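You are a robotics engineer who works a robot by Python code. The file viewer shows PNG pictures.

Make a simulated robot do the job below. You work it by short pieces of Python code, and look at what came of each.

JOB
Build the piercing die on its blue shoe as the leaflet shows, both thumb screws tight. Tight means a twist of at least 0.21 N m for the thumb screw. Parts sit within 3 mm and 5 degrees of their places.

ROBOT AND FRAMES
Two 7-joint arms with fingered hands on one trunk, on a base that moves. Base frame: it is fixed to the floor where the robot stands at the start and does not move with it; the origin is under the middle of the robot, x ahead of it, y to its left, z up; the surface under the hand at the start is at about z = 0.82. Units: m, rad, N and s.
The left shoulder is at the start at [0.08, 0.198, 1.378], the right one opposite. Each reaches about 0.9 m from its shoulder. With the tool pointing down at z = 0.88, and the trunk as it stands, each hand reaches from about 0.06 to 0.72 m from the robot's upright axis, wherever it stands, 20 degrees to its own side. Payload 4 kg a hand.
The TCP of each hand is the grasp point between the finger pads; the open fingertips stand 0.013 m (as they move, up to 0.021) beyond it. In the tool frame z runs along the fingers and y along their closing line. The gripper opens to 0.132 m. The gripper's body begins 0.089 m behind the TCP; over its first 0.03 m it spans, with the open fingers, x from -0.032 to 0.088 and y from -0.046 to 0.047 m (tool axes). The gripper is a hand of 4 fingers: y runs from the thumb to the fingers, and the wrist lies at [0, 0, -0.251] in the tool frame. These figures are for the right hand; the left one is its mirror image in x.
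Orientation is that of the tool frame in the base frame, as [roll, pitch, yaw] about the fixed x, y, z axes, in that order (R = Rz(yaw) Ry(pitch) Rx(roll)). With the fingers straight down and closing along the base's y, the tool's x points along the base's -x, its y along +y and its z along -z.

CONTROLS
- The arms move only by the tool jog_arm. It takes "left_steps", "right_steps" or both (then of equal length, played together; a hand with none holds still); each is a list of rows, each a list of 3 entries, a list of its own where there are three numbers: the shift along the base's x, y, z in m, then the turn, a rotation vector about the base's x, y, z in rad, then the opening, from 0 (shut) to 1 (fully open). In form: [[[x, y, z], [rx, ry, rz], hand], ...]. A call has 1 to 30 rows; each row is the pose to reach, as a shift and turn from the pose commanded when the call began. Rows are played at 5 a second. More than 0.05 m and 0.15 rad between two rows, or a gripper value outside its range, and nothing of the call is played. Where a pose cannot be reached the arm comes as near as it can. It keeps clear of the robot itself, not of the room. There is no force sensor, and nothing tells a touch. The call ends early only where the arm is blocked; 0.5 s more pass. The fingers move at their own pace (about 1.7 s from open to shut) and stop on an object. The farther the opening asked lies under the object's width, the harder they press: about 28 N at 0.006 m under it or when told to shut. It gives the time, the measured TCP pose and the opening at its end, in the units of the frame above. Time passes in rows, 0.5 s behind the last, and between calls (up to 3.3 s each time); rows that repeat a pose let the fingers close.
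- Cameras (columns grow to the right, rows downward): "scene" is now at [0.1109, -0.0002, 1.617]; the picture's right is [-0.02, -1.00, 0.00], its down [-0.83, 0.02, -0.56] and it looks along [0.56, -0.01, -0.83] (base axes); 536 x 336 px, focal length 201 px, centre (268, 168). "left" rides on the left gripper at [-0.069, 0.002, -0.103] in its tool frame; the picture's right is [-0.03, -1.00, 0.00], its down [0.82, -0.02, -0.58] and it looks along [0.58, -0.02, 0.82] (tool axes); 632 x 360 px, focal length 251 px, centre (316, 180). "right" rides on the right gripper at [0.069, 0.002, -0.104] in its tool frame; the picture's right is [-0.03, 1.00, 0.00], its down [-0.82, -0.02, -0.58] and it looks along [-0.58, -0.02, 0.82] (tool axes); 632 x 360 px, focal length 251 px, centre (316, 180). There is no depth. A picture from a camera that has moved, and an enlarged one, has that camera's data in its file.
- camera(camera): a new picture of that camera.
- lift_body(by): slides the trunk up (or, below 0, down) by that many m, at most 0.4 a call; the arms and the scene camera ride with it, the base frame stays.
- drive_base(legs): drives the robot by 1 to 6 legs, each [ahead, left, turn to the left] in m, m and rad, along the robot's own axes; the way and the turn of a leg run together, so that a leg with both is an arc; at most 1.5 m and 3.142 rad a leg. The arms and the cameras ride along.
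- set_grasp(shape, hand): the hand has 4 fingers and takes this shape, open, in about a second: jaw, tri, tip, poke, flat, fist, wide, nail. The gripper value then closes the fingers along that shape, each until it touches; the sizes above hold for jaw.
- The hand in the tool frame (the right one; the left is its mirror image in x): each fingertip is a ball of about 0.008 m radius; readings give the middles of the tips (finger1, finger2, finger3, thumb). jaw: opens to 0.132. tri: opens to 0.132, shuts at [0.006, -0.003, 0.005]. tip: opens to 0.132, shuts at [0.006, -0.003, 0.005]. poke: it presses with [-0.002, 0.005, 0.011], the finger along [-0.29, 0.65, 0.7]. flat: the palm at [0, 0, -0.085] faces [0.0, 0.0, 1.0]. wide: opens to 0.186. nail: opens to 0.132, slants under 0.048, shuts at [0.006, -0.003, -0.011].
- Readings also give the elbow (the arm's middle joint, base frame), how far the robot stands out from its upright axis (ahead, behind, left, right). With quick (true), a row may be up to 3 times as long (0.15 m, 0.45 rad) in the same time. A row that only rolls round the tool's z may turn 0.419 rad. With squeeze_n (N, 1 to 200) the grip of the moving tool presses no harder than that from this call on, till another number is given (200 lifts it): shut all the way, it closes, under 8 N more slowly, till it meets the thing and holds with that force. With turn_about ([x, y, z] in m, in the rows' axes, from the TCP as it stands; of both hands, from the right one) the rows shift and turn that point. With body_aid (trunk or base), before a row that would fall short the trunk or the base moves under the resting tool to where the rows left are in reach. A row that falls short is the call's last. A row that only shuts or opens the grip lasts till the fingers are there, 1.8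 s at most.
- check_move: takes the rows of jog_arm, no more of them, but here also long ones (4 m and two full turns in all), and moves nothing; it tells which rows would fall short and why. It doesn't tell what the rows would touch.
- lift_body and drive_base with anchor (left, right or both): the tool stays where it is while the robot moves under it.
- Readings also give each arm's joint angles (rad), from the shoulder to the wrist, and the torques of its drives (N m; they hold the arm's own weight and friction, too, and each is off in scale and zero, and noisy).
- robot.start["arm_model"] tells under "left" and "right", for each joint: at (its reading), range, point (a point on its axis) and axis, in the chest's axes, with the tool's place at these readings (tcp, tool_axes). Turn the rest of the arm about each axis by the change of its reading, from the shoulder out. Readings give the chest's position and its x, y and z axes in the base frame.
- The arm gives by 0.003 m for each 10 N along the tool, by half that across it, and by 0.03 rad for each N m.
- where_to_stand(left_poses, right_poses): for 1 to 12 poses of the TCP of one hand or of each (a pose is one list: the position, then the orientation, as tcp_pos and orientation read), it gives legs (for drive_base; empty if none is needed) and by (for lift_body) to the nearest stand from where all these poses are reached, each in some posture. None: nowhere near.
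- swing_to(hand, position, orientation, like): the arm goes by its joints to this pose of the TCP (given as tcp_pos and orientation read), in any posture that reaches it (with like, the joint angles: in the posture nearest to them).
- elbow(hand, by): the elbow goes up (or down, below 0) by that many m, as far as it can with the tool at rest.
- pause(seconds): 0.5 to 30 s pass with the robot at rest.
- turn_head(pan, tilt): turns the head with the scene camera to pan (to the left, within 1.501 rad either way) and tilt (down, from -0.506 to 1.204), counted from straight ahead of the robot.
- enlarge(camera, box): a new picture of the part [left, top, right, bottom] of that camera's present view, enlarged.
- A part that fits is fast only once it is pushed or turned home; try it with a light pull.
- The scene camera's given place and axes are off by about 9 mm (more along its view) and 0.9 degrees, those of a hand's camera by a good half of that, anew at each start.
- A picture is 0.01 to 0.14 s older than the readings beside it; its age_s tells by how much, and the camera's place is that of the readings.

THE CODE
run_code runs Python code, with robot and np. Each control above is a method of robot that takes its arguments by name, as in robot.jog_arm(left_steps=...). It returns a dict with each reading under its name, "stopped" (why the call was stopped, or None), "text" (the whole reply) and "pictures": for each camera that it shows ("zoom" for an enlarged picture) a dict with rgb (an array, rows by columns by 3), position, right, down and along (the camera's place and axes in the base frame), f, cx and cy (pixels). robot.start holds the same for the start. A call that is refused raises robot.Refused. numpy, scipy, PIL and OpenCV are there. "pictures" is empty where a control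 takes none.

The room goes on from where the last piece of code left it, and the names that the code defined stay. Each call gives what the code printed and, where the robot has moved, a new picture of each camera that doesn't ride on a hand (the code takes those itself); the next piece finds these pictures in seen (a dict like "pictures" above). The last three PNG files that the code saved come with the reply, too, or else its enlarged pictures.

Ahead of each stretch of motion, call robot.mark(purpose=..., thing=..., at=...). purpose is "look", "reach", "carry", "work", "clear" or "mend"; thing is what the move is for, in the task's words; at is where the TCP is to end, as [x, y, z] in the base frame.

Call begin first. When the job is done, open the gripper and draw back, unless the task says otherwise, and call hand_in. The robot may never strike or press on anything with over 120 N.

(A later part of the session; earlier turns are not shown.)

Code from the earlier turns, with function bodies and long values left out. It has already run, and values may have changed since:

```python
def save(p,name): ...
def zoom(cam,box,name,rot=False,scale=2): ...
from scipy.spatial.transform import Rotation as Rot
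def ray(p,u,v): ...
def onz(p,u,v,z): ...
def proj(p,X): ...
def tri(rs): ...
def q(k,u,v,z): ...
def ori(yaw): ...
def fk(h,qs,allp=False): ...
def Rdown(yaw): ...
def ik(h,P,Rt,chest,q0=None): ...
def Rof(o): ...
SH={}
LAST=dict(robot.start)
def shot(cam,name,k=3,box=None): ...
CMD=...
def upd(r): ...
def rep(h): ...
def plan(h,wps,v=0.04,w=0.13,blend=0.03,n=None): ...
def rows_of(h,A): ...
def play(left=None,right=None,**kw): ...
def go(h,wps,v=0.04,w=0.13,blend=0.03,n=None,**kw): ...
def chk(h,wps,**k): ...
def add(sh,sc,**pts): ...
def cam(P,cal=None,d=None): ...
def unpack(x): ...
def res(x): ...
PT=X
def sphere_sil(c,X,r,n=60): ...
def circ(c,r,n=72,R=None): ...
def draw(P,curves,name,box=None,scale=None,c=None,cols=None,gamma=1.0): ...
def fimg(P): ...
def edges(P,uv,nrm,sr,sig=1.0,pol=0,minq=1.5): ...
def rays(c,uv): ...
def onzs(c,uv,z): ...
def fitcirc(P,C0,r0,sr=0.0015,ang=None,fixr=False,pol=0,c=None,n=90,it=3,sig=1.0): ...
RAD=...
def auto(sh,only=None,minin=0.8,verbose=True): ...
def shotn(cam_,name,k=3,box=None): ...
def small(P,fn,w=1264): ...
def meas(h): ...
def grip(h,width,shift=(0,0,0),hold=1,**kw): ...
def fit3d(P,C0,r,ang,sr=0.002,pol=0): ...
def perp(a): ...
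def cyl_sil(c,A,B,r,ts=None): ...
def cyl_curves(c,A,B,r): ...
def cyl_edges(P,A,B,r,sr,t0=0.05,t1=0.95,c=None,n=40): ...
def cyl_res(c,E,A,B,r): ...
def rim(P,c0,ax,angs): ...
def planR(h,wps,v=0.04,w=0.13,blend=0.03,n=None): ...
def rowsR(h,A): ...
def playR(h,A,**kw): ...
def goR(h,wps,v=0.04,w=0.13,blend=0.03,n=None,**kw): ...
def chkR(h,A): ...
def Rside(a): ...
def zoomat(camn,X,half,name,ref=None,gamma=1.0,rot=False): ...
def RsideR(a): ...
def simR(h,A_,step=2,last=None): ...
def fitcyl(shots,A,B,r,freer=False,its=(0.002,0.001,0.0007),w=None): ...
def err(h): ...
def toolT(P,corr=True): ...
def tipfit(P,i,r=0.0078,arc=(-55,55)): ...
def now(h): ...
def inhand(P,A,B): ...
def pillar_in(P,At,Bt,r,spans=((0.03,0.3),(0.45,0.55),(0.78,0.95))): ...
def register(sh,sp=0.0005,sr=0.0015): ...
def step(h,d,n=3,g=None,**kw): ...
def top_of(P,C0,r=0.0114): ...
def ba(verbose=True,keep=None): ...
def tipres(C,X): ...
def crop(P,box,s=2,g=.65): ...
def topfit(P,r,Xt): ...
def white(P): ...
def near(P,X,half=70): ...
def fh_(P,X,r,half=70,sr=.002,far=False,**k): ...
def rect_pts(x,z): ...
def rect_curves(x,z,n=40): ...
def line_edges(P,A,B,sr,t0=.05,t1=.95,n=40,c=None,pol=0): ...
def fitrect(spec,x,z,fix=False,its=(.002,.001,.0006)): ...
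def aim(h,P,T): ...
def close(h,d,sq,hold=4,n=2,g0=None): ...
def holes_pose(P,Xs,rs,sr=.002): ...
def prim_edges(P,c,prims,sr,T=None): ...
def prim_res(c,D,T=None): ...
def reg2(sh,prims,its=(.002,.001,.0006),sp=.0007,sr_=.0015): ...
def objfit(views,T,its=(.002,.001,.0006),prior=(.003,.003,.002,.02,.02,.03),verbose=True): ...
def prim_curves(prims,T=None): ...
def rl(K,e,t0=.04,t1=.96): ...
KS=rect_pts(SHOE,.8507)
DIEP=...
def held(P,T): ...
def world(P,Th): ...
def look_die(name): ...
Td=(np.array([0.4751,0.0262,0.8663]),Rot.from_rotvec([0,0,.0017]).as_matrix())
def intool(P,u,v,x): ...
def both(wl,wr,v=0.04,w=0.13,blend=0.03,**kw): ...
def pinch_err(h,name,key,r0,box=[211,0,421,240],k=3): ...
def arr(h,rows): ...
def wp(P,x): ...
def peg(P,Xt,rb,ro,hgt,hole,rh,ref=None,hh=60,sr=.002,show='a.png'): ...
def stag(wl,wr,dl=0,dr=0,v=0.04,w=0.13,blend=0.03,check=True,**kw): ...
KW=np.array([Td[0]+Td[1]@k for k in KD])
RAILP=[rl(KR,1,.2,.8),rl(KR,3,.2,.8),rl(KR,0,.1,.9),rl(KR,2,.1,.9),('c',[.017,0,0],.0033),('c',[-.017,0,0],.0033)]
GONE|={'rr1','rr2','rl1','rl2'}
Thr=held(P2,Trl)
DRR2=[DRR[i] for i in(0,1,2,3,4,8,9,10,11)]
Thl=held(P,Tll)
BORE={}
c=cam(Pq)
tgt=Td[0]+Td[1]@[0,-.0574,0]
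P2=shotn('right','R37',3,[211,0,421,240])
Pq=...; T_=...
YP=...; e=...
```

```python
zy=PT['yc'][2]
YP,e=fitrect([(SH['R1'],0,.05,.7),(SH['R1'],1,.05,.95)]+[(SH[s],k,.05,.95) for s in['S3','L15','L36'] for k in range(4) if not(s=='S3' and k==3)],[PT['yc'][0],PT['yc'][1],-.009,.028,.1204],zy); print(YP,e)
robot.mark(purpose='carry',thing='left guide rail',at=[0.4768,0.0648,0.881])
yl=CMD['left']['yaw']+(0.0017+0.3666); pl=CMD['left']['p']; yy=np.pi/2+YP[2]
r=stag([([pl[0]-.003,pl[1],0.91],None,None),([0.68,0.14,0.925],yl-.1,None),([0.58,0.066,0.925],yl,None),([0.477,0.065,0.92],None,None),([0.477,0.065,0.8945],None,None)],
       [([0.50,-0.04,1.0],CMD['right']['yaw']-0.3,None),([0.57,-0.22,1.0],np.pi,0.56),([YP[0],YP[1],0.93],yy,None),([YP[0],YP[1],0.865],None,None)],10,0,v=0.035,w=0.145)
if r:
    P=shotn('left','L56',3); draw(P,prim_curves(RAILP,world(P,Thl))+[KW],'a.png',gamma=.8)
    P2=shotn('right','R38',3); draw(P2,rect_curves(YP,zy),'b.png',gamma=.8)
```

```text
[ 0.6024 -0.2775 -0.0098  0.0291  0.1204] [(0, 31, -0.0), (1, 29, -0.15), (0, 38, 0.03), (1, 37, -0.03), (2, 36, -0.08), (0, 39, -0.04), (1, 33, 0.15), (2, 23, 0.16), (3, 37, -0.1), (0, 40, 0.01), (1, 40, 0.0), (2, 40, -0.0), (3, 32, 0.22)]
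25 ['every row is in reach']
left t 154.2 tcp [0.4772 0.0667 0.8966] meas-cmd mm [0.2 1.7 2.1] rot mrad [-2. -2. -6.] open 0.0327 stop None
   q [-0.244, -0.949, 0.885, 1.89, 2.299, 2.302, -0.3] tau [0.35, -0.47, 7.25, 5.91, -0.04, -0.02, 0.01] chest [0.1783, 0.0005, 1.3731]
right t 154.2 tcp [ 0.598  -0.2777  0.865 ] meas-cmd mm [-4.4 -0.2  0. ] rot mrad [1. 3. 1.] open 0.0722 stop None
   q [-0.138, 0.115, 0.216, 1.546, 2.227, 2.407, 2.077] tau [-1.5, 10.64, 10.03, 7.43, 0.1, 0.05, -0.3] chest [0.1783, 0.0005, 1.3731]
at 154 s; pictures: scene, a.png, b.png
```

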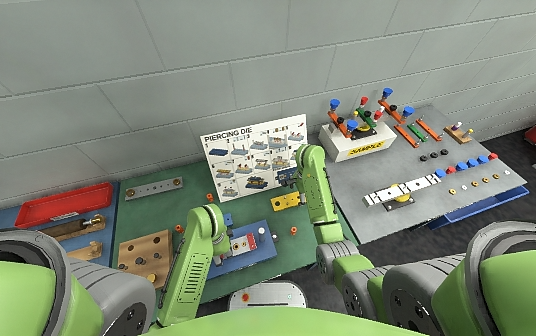

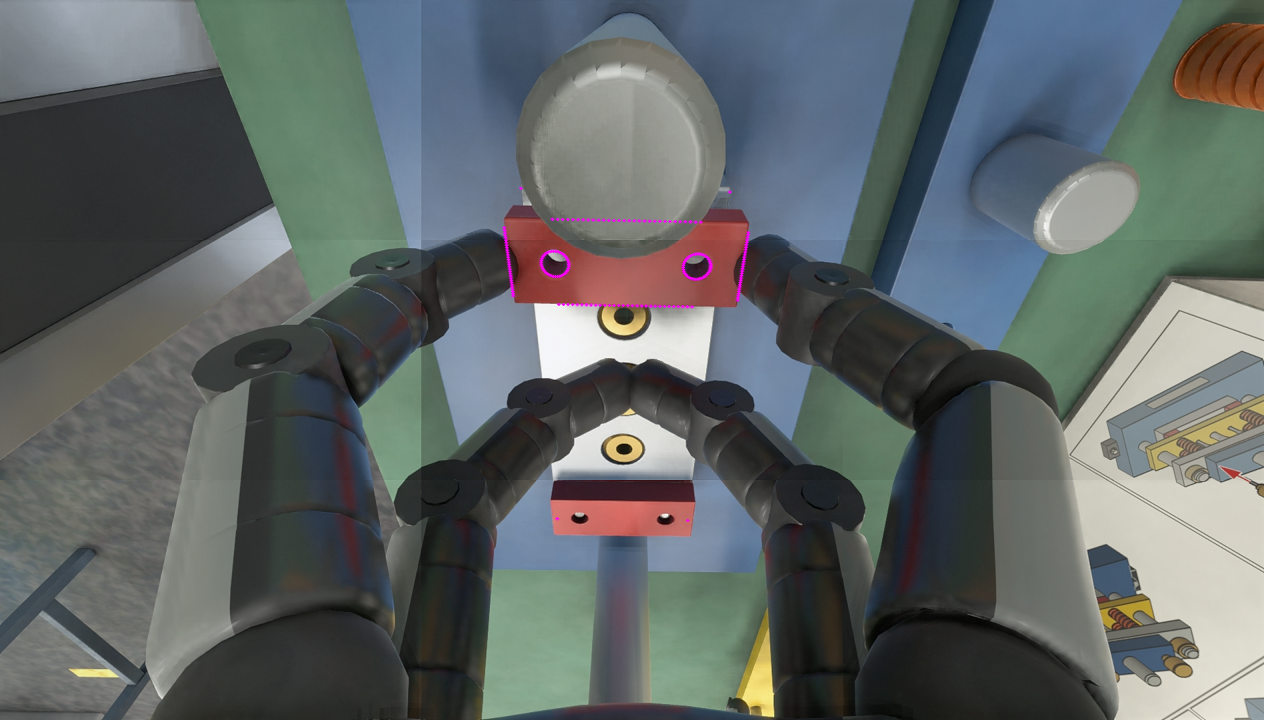

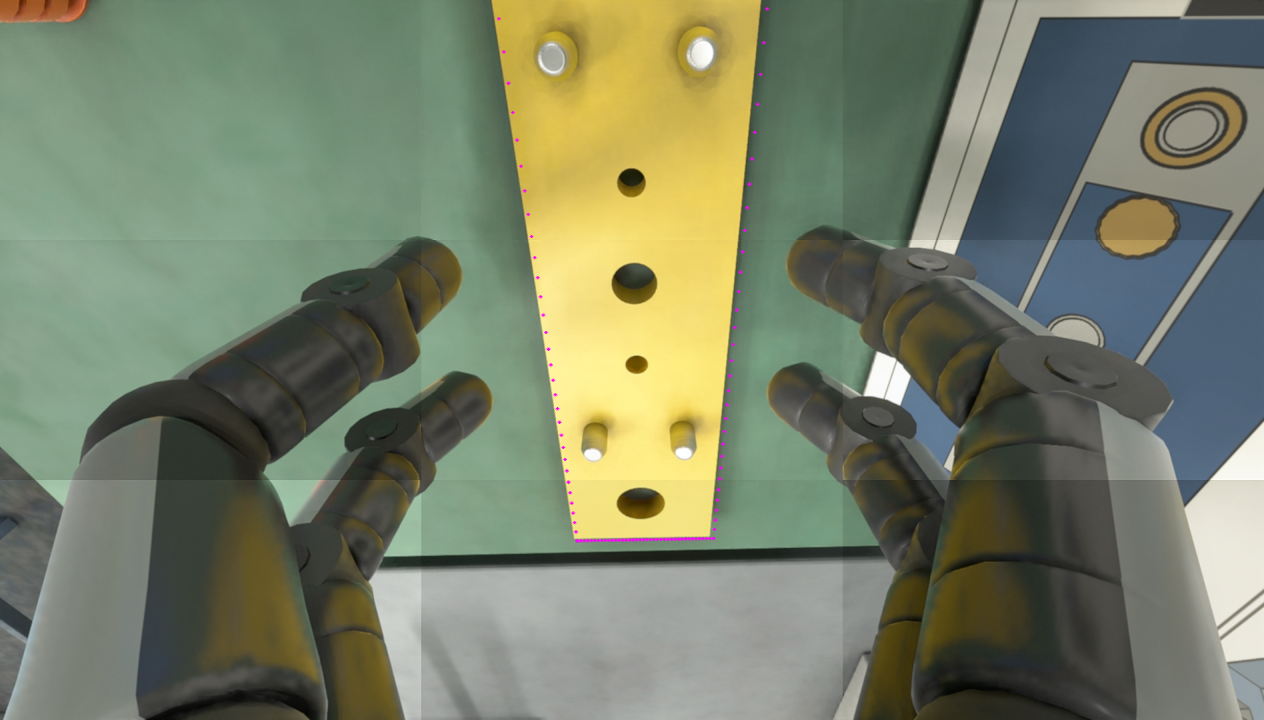

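```python
import inspect
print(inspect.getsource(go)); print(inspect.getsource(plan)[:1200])
prs=[rl(KW,0,.05,.95),rl(KW,2,.05,.95),rl(KS,0,.1,.9),rl(KS,2,.1,.9),BORE['Dl'],BORE['Dr']]
reg2('L56',prs,(.003,.0015,.0007),sp=.0015)
P=SH['L56']; Tw=world(P,Thl); print(Tw[0],Rot.from_matrix(Tw[1]).as_rotvec())
tg=Td[0]+Td[1]@np.array([0,.0574,0]); print(tg, toolT(P)[0])
print(RAILP)
draw(P,prim_curves(prs)+prim_curves(RAILP,Tw),'a.png');
small(P,'b.png')
```

```text
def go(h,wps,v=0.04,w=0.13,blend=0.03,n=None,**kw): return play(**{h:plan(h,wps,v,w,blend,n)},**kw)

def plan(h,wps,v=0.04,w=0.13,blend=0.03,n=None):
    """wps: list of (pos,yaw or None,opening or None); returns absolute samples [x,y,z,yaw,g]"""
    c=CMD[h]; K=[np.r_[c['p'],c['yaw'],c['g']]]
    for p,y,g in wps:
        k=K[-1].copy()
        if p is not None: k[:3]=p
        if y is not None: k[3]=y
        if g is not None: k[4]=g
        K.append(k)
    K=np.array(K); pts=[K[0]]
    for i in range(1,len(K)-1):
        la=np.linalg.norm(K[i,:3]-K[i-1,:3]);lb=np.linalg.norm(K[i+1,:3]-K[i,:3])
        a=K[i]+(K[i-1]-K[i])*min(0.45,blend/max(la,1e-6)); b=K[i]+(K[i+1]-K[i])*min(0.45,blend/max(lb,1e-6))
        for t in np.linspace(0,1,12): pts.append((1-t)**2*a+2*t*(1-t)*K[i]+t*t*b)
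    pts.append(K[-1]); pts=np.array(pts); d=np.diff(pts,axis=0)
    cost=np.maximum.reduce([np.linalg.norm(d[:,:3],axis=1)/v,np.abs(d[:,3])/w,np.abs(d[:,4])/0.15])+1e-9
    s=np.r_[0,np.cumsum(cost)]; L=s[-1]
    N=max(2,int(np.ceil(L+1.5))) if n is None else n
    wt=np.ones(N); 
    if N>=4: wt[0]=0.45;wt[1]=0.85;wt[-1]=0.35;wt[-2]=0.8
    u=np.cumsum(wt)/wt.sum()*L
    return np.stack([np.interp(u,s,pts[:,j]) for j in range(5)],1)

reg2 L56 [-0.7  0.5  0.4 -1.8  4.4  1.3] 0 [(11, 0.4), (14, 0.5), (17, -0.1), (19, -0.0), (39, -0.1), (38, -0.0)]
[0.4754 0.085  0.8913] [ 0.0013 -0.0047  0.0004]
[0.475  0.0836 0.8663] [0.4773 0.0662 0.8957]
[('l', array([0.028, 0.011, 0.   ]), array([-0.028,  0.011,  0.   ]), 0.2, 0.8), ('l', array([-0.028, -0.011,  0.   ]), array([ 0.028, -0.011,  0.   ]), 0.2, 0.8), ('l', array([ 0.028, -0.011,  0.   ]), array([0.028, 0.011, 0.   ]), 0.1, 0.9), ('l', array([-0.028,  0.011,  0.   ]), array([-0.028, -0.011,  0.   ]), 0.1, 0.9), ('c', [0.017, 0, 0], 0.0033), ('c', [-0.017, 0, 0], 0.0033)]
at 154 s; pictures: a.png, b.png
```

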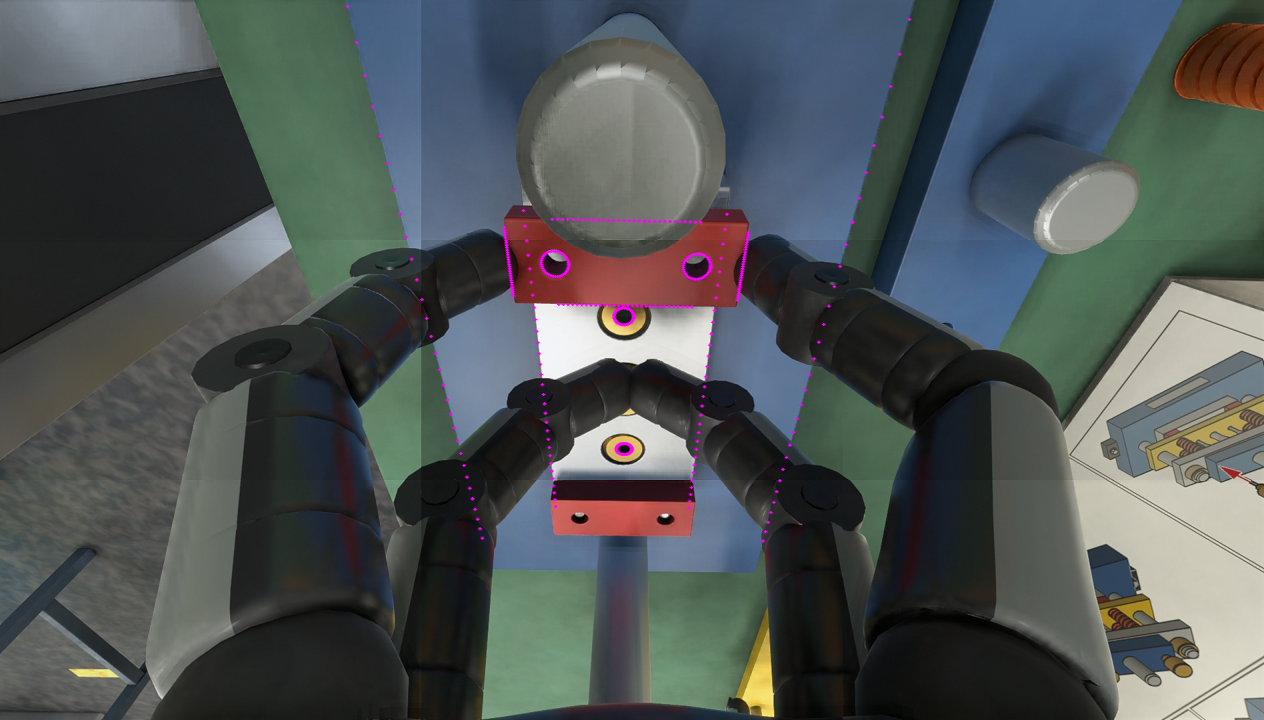

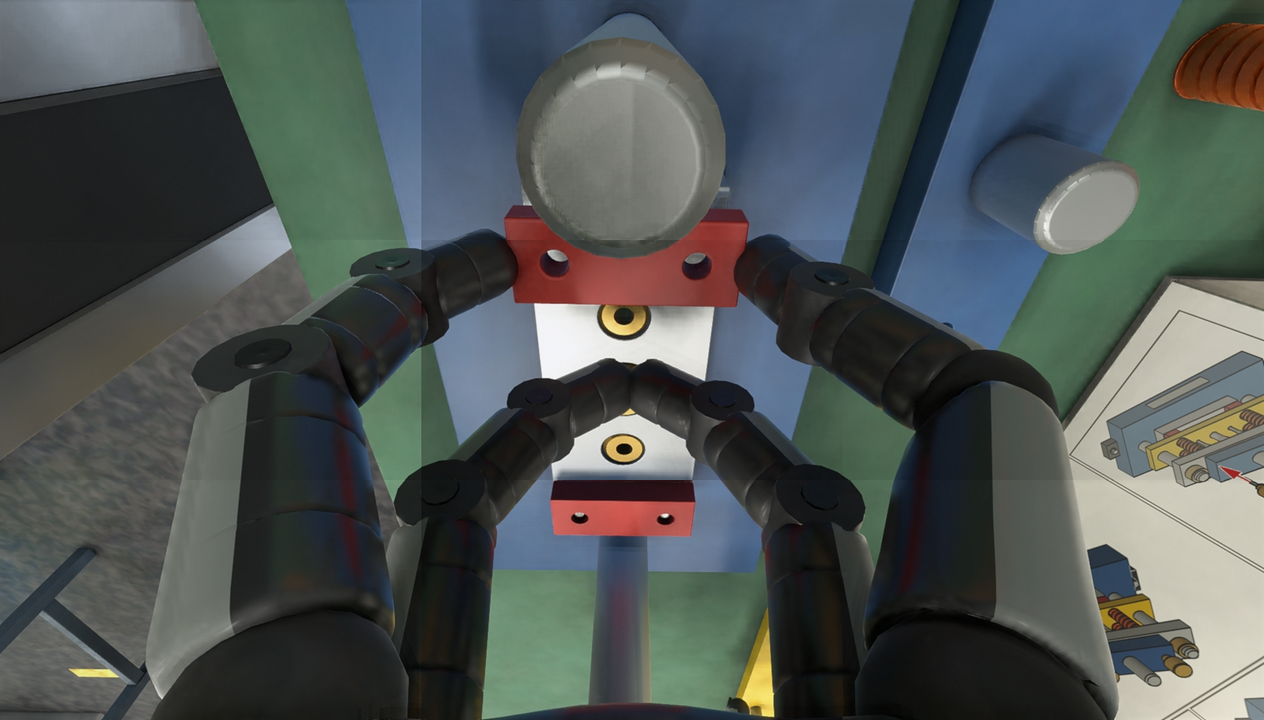

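```python
Tw=objfit([(P,[RAILP[1],RAILP[2],RAILP[3],RAILP[4],RAILP[5]])],Tw,its=(.001,.0006),prior=(.001,.001,.0005,.01,.01,.03))
Thl=held(P,Tw)
robot.mark(purpose='carry',thing='left rail',at=[0.4767,0.0645,0.881])
d=np.array([tg[0],tg[1],0.8848])-Tw[0]; print(d)
step('left',d*[.85,.85,1],3)
P=shotn('left','L57'); reg2('L57',prs,(.003,.0015,.0007),sp=.0015)
Tw=world(P,Thl); print(Tw[0]); Tw=objfit([(P,[RAILP[1],RAILP[2],RAILP[3],RAILP[4],RAILP[5]])],Tw,its=(.001,.0006),prior=(.001,.001,.0005,.01,.01,.03))
print(Tw[0]-tg)
draw(P,prim_curves(prs)+prim_curves(RAILP,Tw),'a.png',box=[600,200,1300,850]);
```

```text
obj [0.4753 0.085  0.8909] rot mrad [-12.4 -20.4   5.4] [(28, 0.2), (16, -0.3), (18, 0.1), (28, -1.5), (32, -0.9)]
[-0.0003 -0.0014 -0.0061]
left t 155.0 tcp [0.4779 0.0643 0.8891] meas-cmd mm [1.2 0.5 0.7] rot mrad [-2.  1. -6.] open 0.0327 stop None
   q [-0.253, -0.935, 0.866, 1.883, 2.311, 2.283, -0.278] tau [0.64, -0.24, 6.96, 6.0, 0.07, -0.14, 0.0] chest [0.1782, 0.0005, 1.3731]
reg2 L57 [-0.7 -0.9 -0.6 -1.4  1.1  1.7] 0 [(14, 0.5), (14, 0.5), (16, 0.1), (15, -0.2), (38, -0.2), (39, -0.0)]
[0.4753 0.0828 0.8855]
obj [0.4753 0.0829 0.8856] rot mrad [-15.4 -15.1   4. ] [(26, 0.2), (12, -0.1), (21, 0.1), (21, -1.7), (29, -0.8)]
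[ 0.0003 -0.0007  0.0193]
at 155 s; pictures: scene, a.png
```

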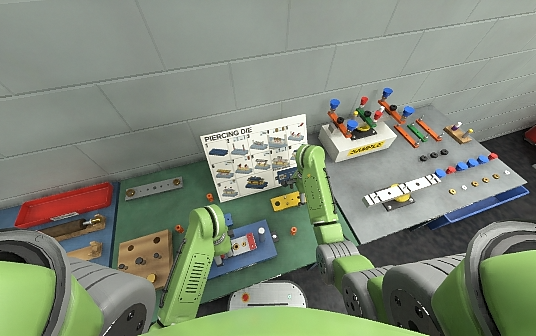

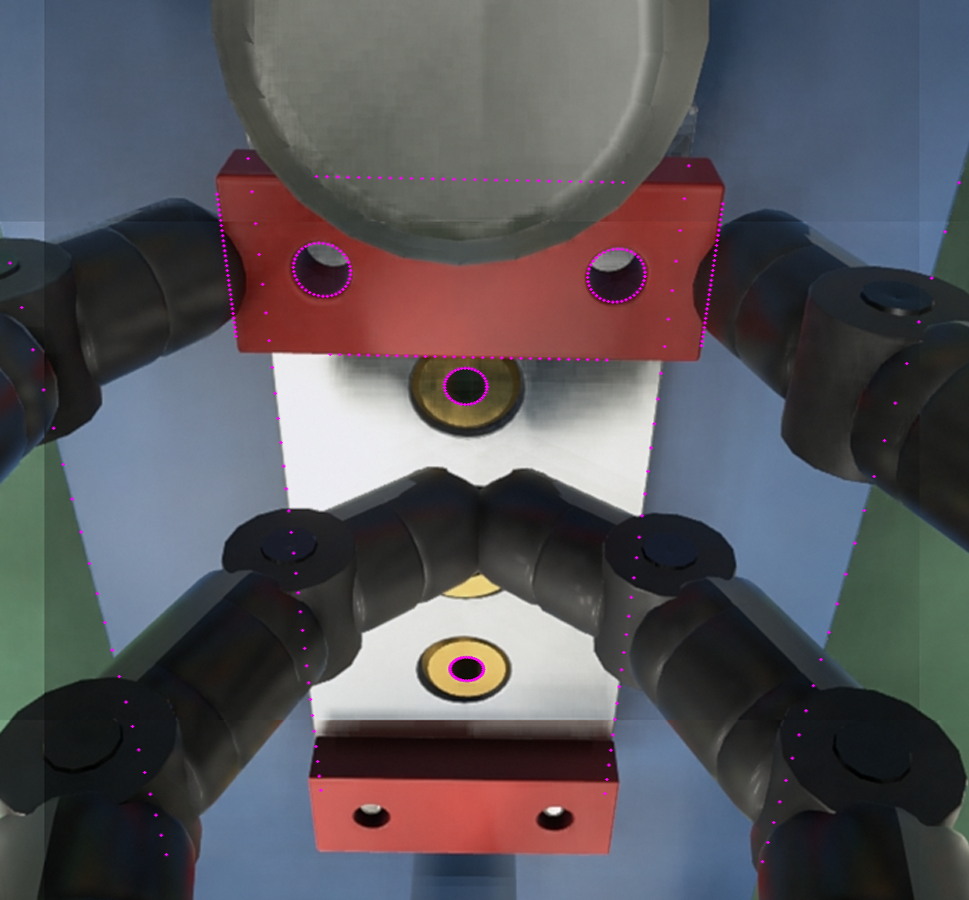

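```python
step('left',[-0.0002,0.0005,-0.0085],4)
P=shotn('left','L58'); reg2('L58',prs,(.003,.0015,.0007),sp=.0015)
Tw=world(P,Thl); print(Tw[0]); Tw=objfit([(P,[RAILP[1],RAILP[2],RAILP[3],RAILP[4],RAILP[5]])],Tw,its=(.001,.0006),prior=(.001,.001,.002,.01,.01,.03))
print(Tw[0]-tg)
draw(P,prim_curves(prs)+prim_curves(RAILP,Tw),'a.png',box=[600,200,1300,850]);
```

```text
left t 156.1 tcp [0.4759 0.0653 0.8802] meas-cmd mm [-0.6  1.   0.3] rot mrad [-2.  1. -6.] open 0.0327 stop None
   q [-0.251, -0.922, 0.833, 1.88, 2.335, 2.246, -0.255] tau [0.22, -1.33, 6.66, 6.41, 0.07, -0.12, 0.08] chest [0.1783, 0.0005, 1.3731]
reg2 L58 [ 0.2 -0.4 -0.  -0.3  1.2  1.3] 0 [(12, 0.4), (16, 0.5), (14, -0.1), (17, -0.1), (38, -0.1), (40, -0.1)]
[0.4746 0.0838 0.8764]
obj [0.4745 0.0835 0.8761] rot mrad [-14.  -24.1   5.6] [(18, -0.0), (10, -0.1), (12, -0.2), (8, -0.3)]
[-0.0005 -0.0001  0.0098]
at 156 s; pictures: scene, a.png
```

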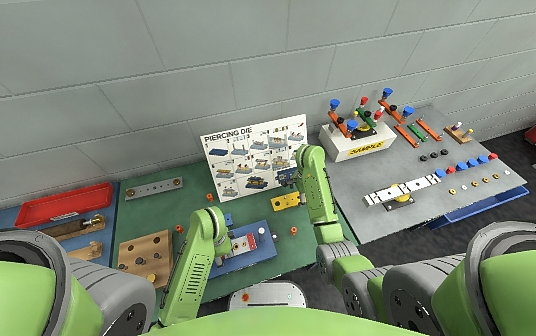

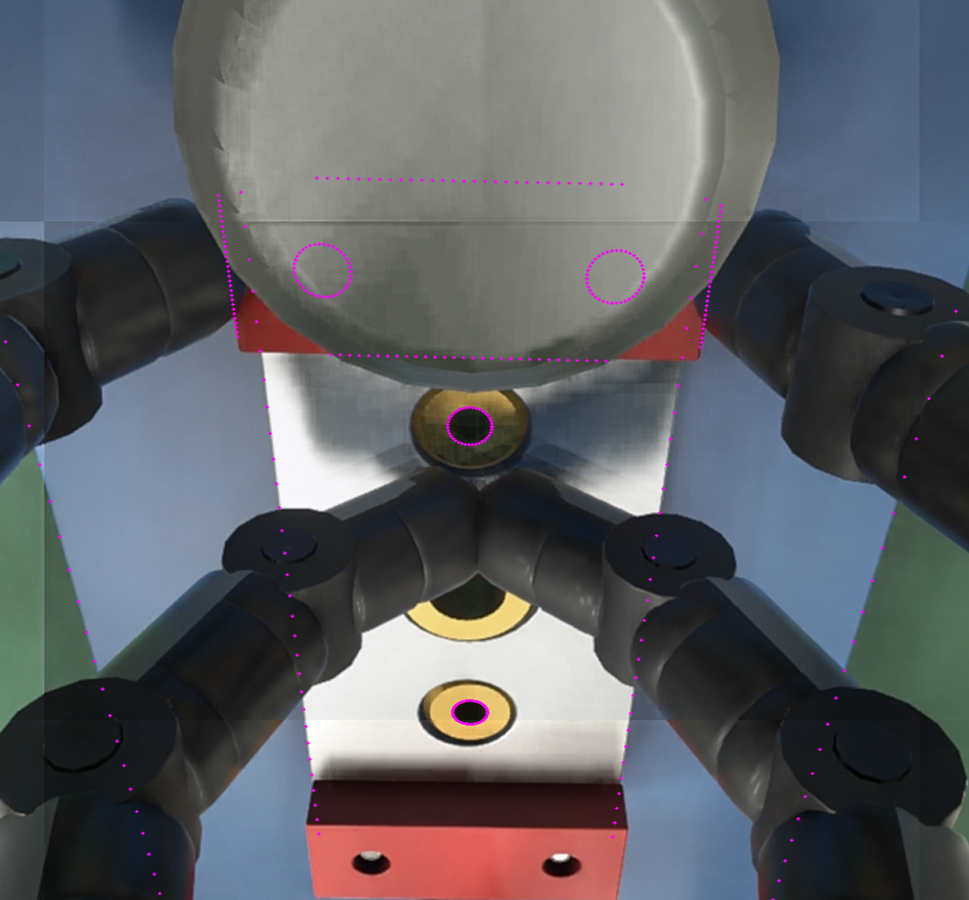

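```python
P=shotn('right','R59'); small(P,'b.png')
print(toolT(P)[0], CMD['right']['p'], CMD['right']['yaw'], LAST['right_fingertips'], YP, zy)
print(GONE, list(PT.keys()))
```

```text
[ 0.599  -0.2782  0.8655] [ 0.6024 -0.2775  0.865 ] 1.5610054300223888 [[0.0178, 0.0442, 0.0055], [-0.0175, 0.0441, 0.0044], [-0.0178, -0.0442, 0.0058], [0.0187, -0.0445, 0.0045]] [ 0.6024 -0.2775 -0.0098  0.0291  0.1204] 0.8309296990864353
{'br', 'rl1', 'rl2', 'rr2', 'rr1', 'PB', 'PS', 'dr', 'hl', 'dl', 'dc', 'hr', 'bb', 'bl'} ['PB', 'PS', 'bb', 'bl', 'br', 'dr', 'h1', 'h2', 'h3', 'h4', 'hc', 'hl', 'hr', 'p1', 'p2', 'p3', 'p4', 'pu_b', 'pu_l', 'pu_r', 'rl1', 'rl2', 'rr1', 'rr2', 's1', 's2', 's3', 's4', 's_bl', 's_br', 's_fl', 's_fr', 'sc_l', 'shank', 'st_bl', 'st_br', 'st_fl', 'tl', 'tr', 'yb', 'yc', 'ys1', 'ys2', 'dc', 'dl', 'Dl', 'Dc', 'Dr']
at 156 s; pictures: b.png
```

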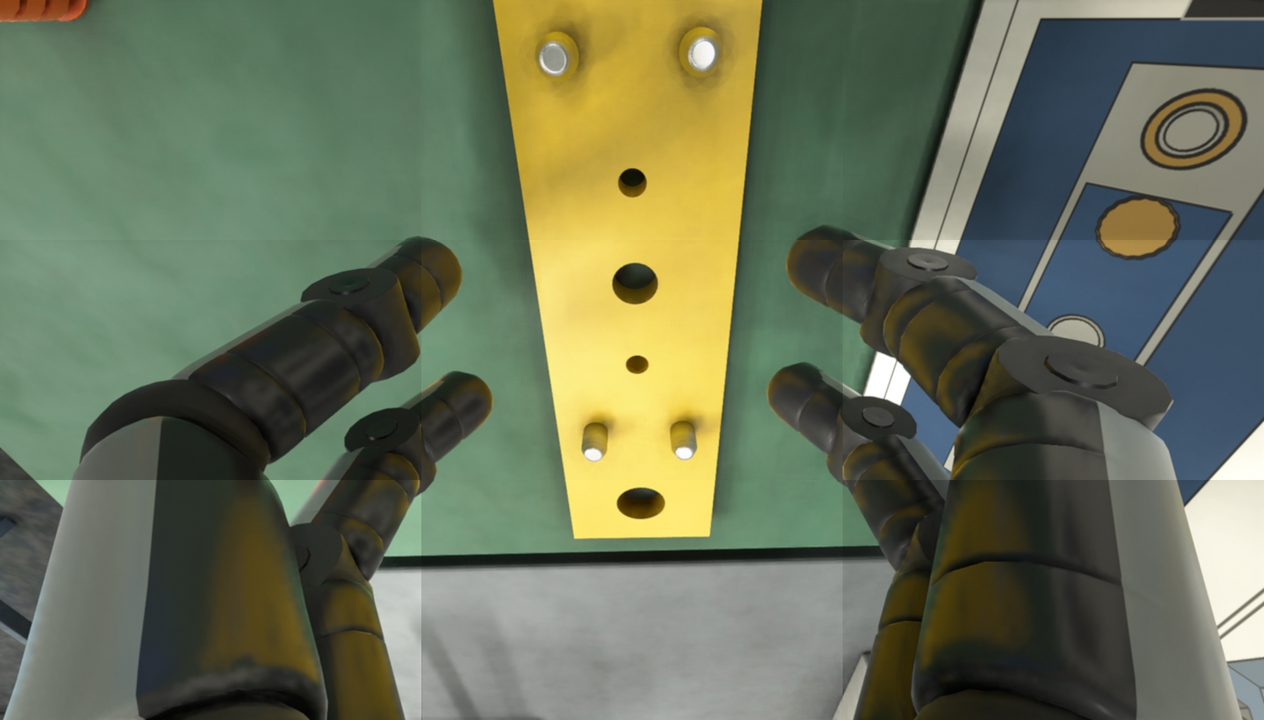

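```python
print(PT['yb'],PT['yc'],PT['ys1'],PT['ys2'],[RAD.get(k) for k in['yb','yc','ys1','ys2']])
Ry=Rot.from_rotvec([0,0,YP[2]]).as_matrix(); Ty=(np.array([YP[0],YP[1],zy]),Ry)
a,b=0.029,0.1204
KY=np.array([[a,-b,0],[a,b,0],[-a,b,0],[-a,-b,0]])
YPR=[('l',KY[0],KY[1],.03,.75),('l',KY[2],KY[3],.25,.97),('l',KY[3],KY[0],.1,.9),('c',[0,0,0],.0065),('c',[0,.029,0],.0035),('c',[0,-.029,0],.0035),('c',[0,-.098,0],.0097)]
Ty2=objfit([(P,YPR)],Ty,its=(.003,.001,.0006),prior=(.003,.003,.002,.003,.003,.03))
cur=prim_curves(YPR,Ty2)
for sx in(-1,1):
  for sy in(-1,1):
    cur+=prim_curves([('c',[sx*.017,sy*.058,0],.004),('c',[sx*.017,sy*.058,.014],.003)],Ty2)
draw(P,cur,'a.png',box=[700,0,1200,330]);draw(P,cur,'b.png',box=[780,560,1140,840]);draw(P,[],'c.png',box=[780,560,1140,840]);
```

```text
[ 0.6034 -0.1793  0.8309] [ 0.6024 -0.2772  0.8309] [ 0.6027 -0.2483  0.8309] [ 0.6021 -0.3062  0.8309] [0.0116, 0.0065, 0.0035, 0.0035]
obj [ 0.601  -0.2786  0.8308] rot mrad [ 1.7 -0.7 -8.8] [(30, -0.1), (28, -0.1), (27, 0.1), (33, -0.5), (27, -0.1), (39, -0.3), (40, 0.3)]
at 156 s; pictures: a.png, b.png, c.png
```

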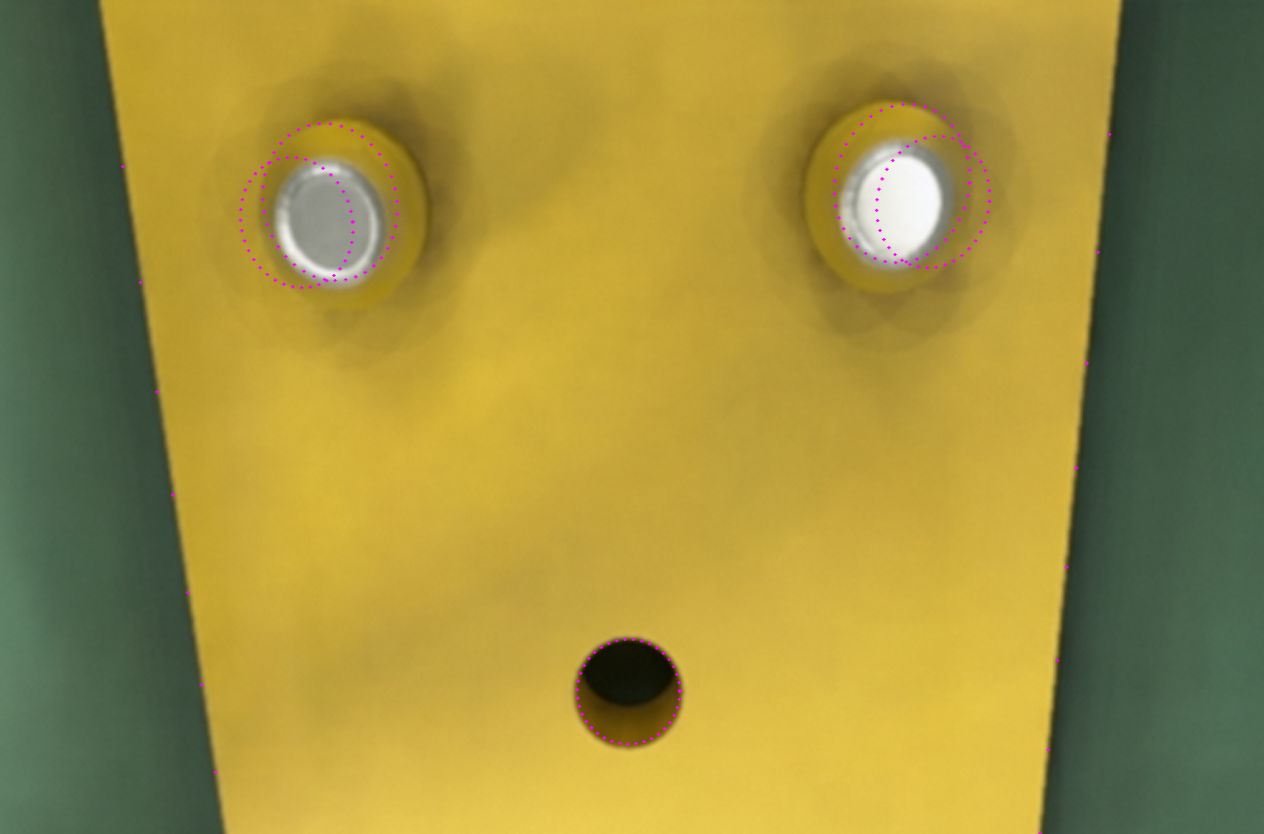

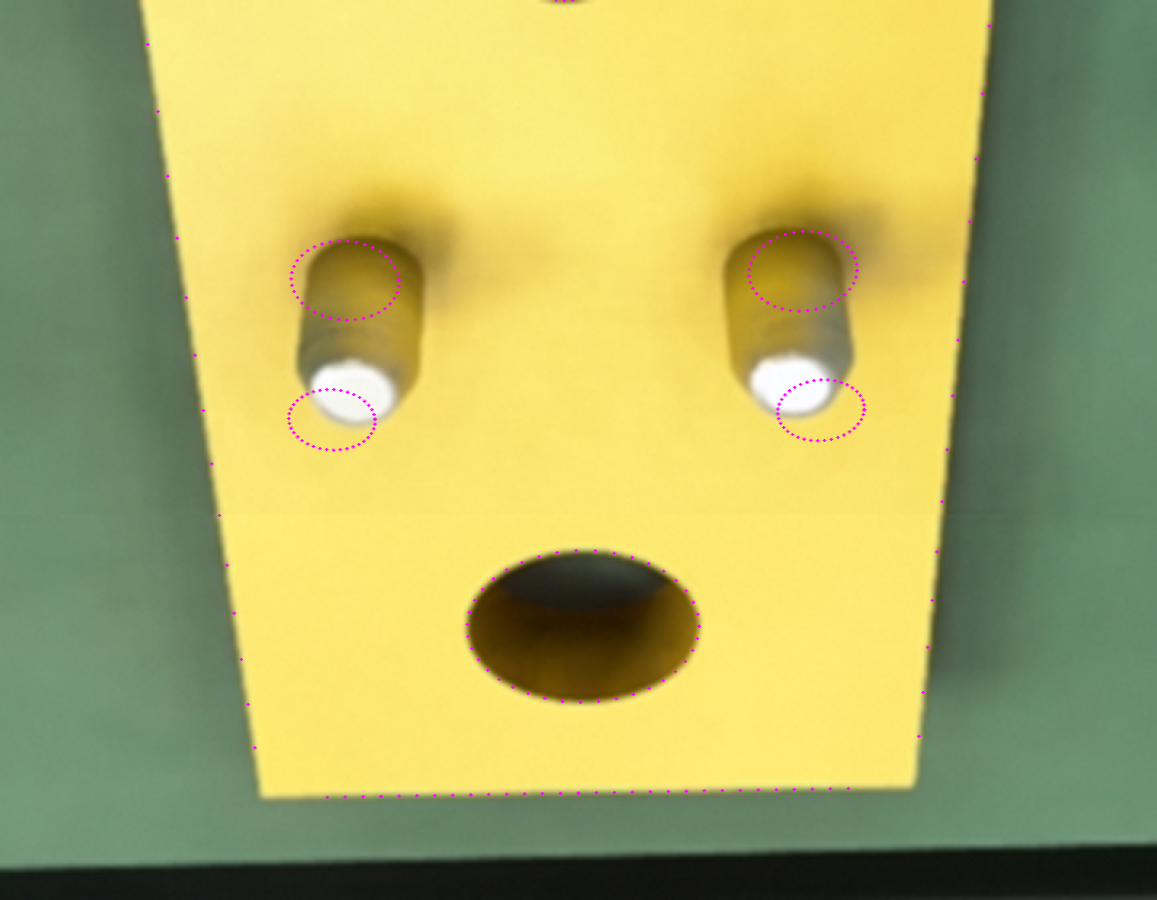

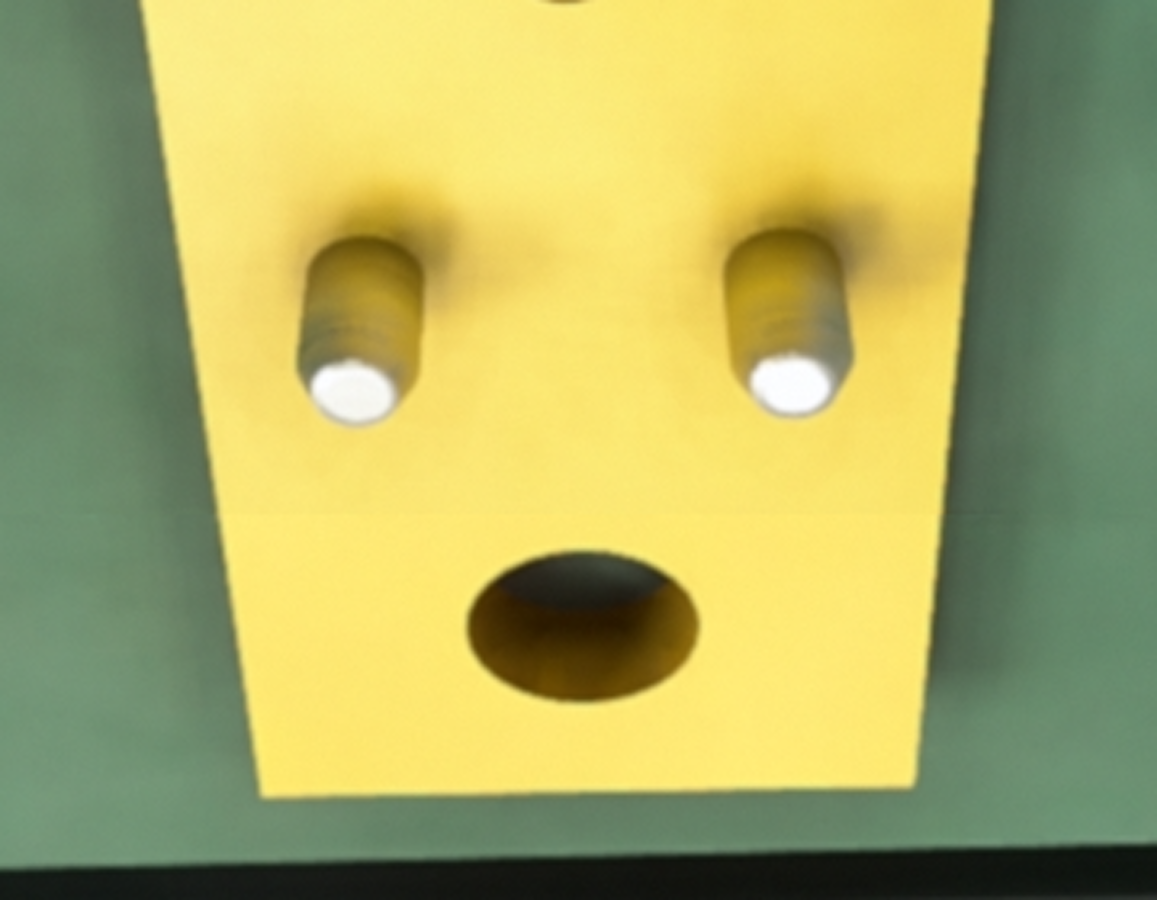

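```python
for sx in(-1,1):
  for sy in(-1,1):
    X=Ty2[0]+Ty2[1]@np.array([sx*.0156,sy*.058,0.012]); f=fitcirc(P,X,.0028,.0008)
    print(sx,sy,np.round(Ty2[1].T@(f['C']-Ty2[0])*1e3,2),round(f['r']*1e3,2),round(f['inl'],2))
print(toolT(P)[0]-Ty2[0], Rot.from_matrix(toolT(P)[1]@Rdown(np.pi/2).T).as_rotvec())
print(PT['s3'],PT['s2'],PT['s1'],PT['s4'],RAD.get('s3'))
yl=-np.pi/4
def tcp_for(h,X,yaw,off=0.0182):
    e=np.array([np.cos(yaw),np.sin(yaw),0]); return np.array(X)+e*off*(1 if h=='left' else -1)
print(tcp_for('left',PT['s3'],yl), CMD['left'])
```

```text
-1 -1 [-15.63 -57.32  12.  ] 2.91 0.68
-1 1 [-15.66  57.91  12.  ] 2.8 0.56
1 -1 [ 15.06 -57.47  12.  ] 2.77 0.61
1 1 [14.95 57.89 12.  ] 2.74 0.54
[-0.002   0.0003  0.0348] [-0.0006  0.0016 -0.0072]
[0.6155 0.2241 0.8588] [0.6557 0.1242 0.8588] [0.7151 0.0894 0.8588] [ 0.4706 -0.1985  0.8588] 0.0046
[0.6284 0.2113 0.8588] {'p': array([0.4765, 0.0643, 0.8799]), 'R': array([[ 0.0084, -1.    , -0.    ],
       [-1.    , -0.0084, -0.    ],
       [ 0.    ,  0.    , -1.    ]]), 'yaw': np.float64(-1.562378043410095), 'g': np.float64(0.0)}
at 156 s; pictures: none, as the robot has not moved
```

```python
PINS={(sx,sy):np.array([sx*.0153,sy*.0577,0.012]) for sx in(-1,1) for sy in(-1,1)}
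robot.mark(purpose='clear',thing='left rail',at=[0.4765,0.0643,0.92])
c=CMD['left']
play(left=arr('left',[([0,0,0.001],.53),([0,0,0.0015],.53)]))
robot.mark(purpose='reach',thing='stripper plate (right hand), spring (left hand)',at=[0.6024,-0.2775,0.84])
h3=tcp_for('left',PT['s3'],-np.pi/2); h3[2]=0.882
wl=[([0.4765,0.0643,0.925],None,None),([0.57,0.075,0.935],-np.pi/2,0.4),([h3[0],h3[1],0.92],None,0.27),(h3,None,0.27)]
wr=[([CMD['right']['p'][0]+0.0008,CMD['right']['p'][1]-0.0003,0.841],None,0.53)]
stag(wl,wr,0,5,v=0.035)
P=shotn('right','R60'); Ty3=objfit([(P,YPR)],Ty2,its=(.003,.001,.0006),prior=(.003,.003,.002,.003,.003,.03))
print('tcp-plate',toolT(P)[0]-Ty3[0], Rot.from_matrix(toolT(P)[1]@Rdown(np.pi/2).T).as_rotvec(), LAST['right_fingertips'])
draw(P,prim_curves(YPR,Ty3),'a.png'); 
PL=shotn('left','L60'); small(PL,'b.png')
```

```text
left t 157.0 tcp [0.4764 0.0641 0.8825] meas-cmd mm [-0.1 -0.2  1.1] rot mrad [-2. -2. -6.] open 0.0399 stop None
   q [-0.253, -0.922, 0.836, 1.88, 2.334, 2.25, -0.257] tau [-0.01, -1.18, 6.71, 5.9, -0.04, -0.02, 0.06] chest [0.1781, 0.0004, 1.3731]
10 ['every row is in reach']
left t 160.3 tcp [0.6148 0.2049 0.8816] meas-cmd mm [-0.7 -1.  -0.4] rot mrad [-2. -2.  1.] open 0.0349 stop None
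   q [0.429, -0.553, 0.901, 1.51, 2.262, 2.358, -1.011] tau [-0.32, 4.02, 9.04, 6.08, 0.02, -0.15, 0.08] chest [0.1782, 0.0004, 1.3707]
right t 160.3 tcp [ 0.6015 -0.2794  0.8424] meas-cmd mm [-1.7 -1.6  1.4] rot mrad [1. 3. 2.] open 0.0704 stop None
   q [-0.133, 0.113, 0.206, 1.496, 2.309, 2.286, 2.154] tau [-1.24, 11.32, 9.8, 7.34, 0.08, 0.17, -0.25] chest [0.1782, 0.0004, 1.3707]
obj [ 0.6008 -0.2788  0.8304] rot mrad [ 2.1 -0.4 -9.9] [(27, -0.1), (26, -0.1), (25, 0.1), (39, -0.6), (35, -1.3), (37, -0.5), (34, 0.2)]
tcp-plate [-0.0008 -0.002   0.0117] [ 0.0002  0.0026 -0.0081] [[0.0182, 0.0434, 0.0046], [-0.018, 0.0422, 0.0054], [-0.0175, -0.0423, 0.0054], [0.0192, -0.0433, 0.0052]]
at 160 s; pictures: scene, a.png, b.png
```

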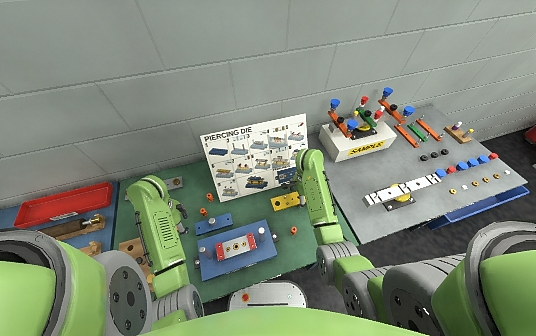

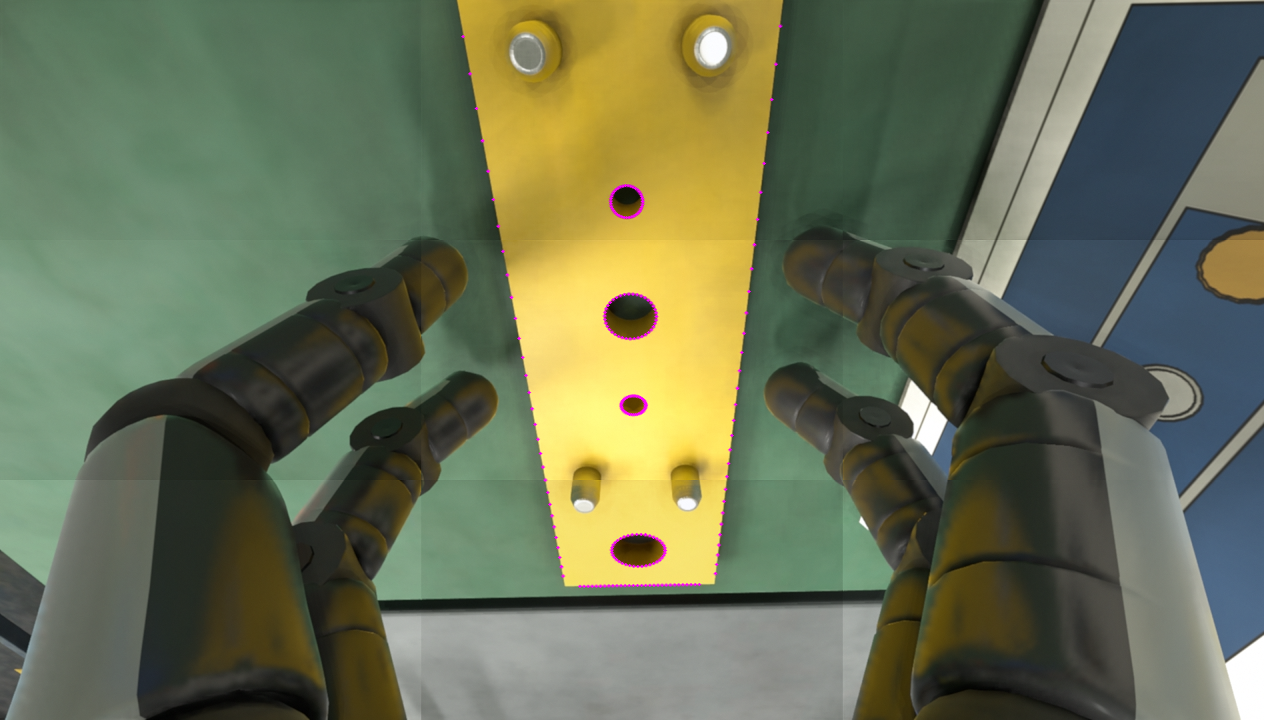

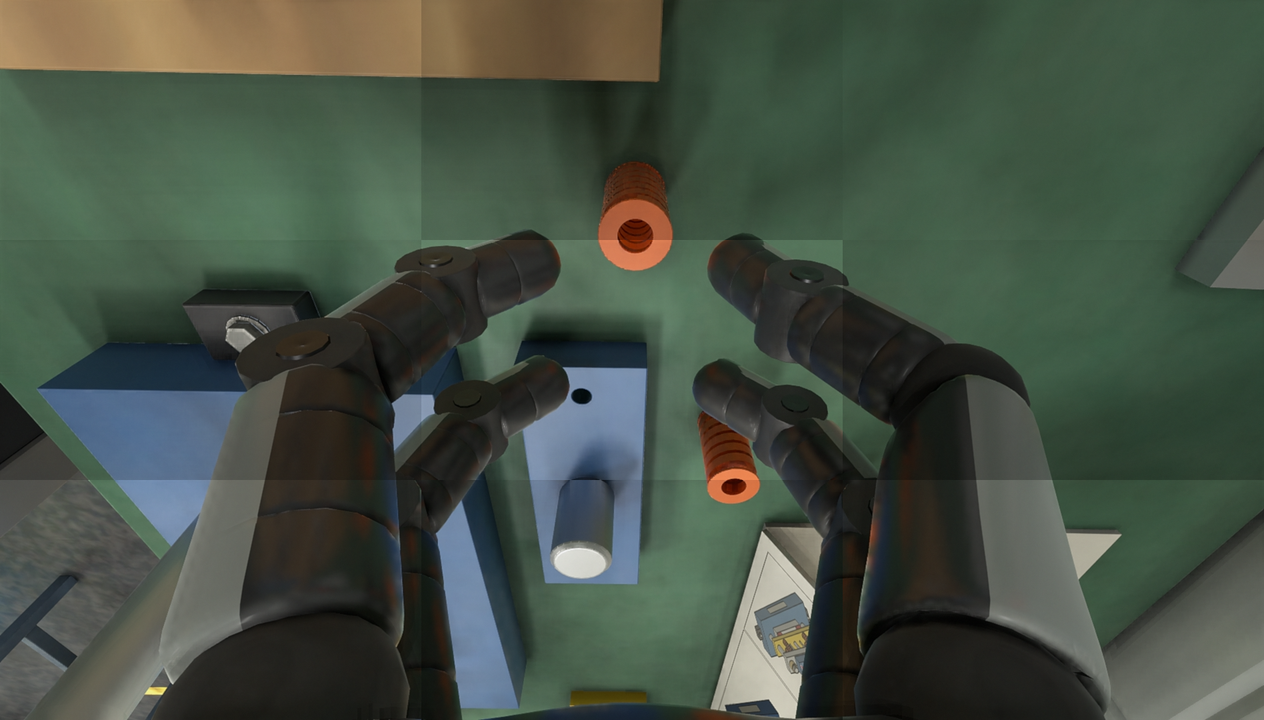

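```python
robot.mark(purpose='reach',thing='stripper plate',at=[0.6024,-0.2775,0.8345])
close('right',[0.0007,0.0017,-0.0078],200,hold=5,n=2,g0=0.5)
P=shotn('right','R61'); Ty4=objfit([(P,YPR)],Ty3,its=(.003,.001,.0006),prior=(.003,.003,.002,.003,.003,.03))
print('tcp-plate',toolT(P)[0]-Ty4[0]); Thy=held(P,Ty4); print(Thy[0])
draw(P,prim_curves(YPR,Ty4),'a.png');
```

```text
right t 163.0 tcp [ 0.6019 -0.2767  0.8334] meas-cmd mm [-2.  -0.6  0.2] rot mrad [0. 1. 2.] open 0.0521 stop None
   q [-0.14, 0.12, 0.187, 1.484, 2.339, 2.243, 2.189] tau [-0.93, 9.77, 8.7, 6.82, 0.03, 0.21, -0.33] chest [0.1781, 0.0007, 1.3707]
   tips [[0.0177, 0.0328, 0.0053], [-0.0183, 0.033, 0.0055], [-0.0181, -0.0341, 0.0049], [0.0181, -0.0334, 0.0049]]
obj [ 0.6015 -0.2783  0.8308] rot mrad [  3.3   0.4 -11.4] [(23, -0.1), (26, -0.2), (28, 0.2), (34, -0.6), (28, -1.2), (30, -0.4), (36, 0.2)]
tcp-plate [0.0004 0.0014 0.0035]
[-0.0014 -0.0004  0.0035]
at 163 s; pictures: scene, a.png
```

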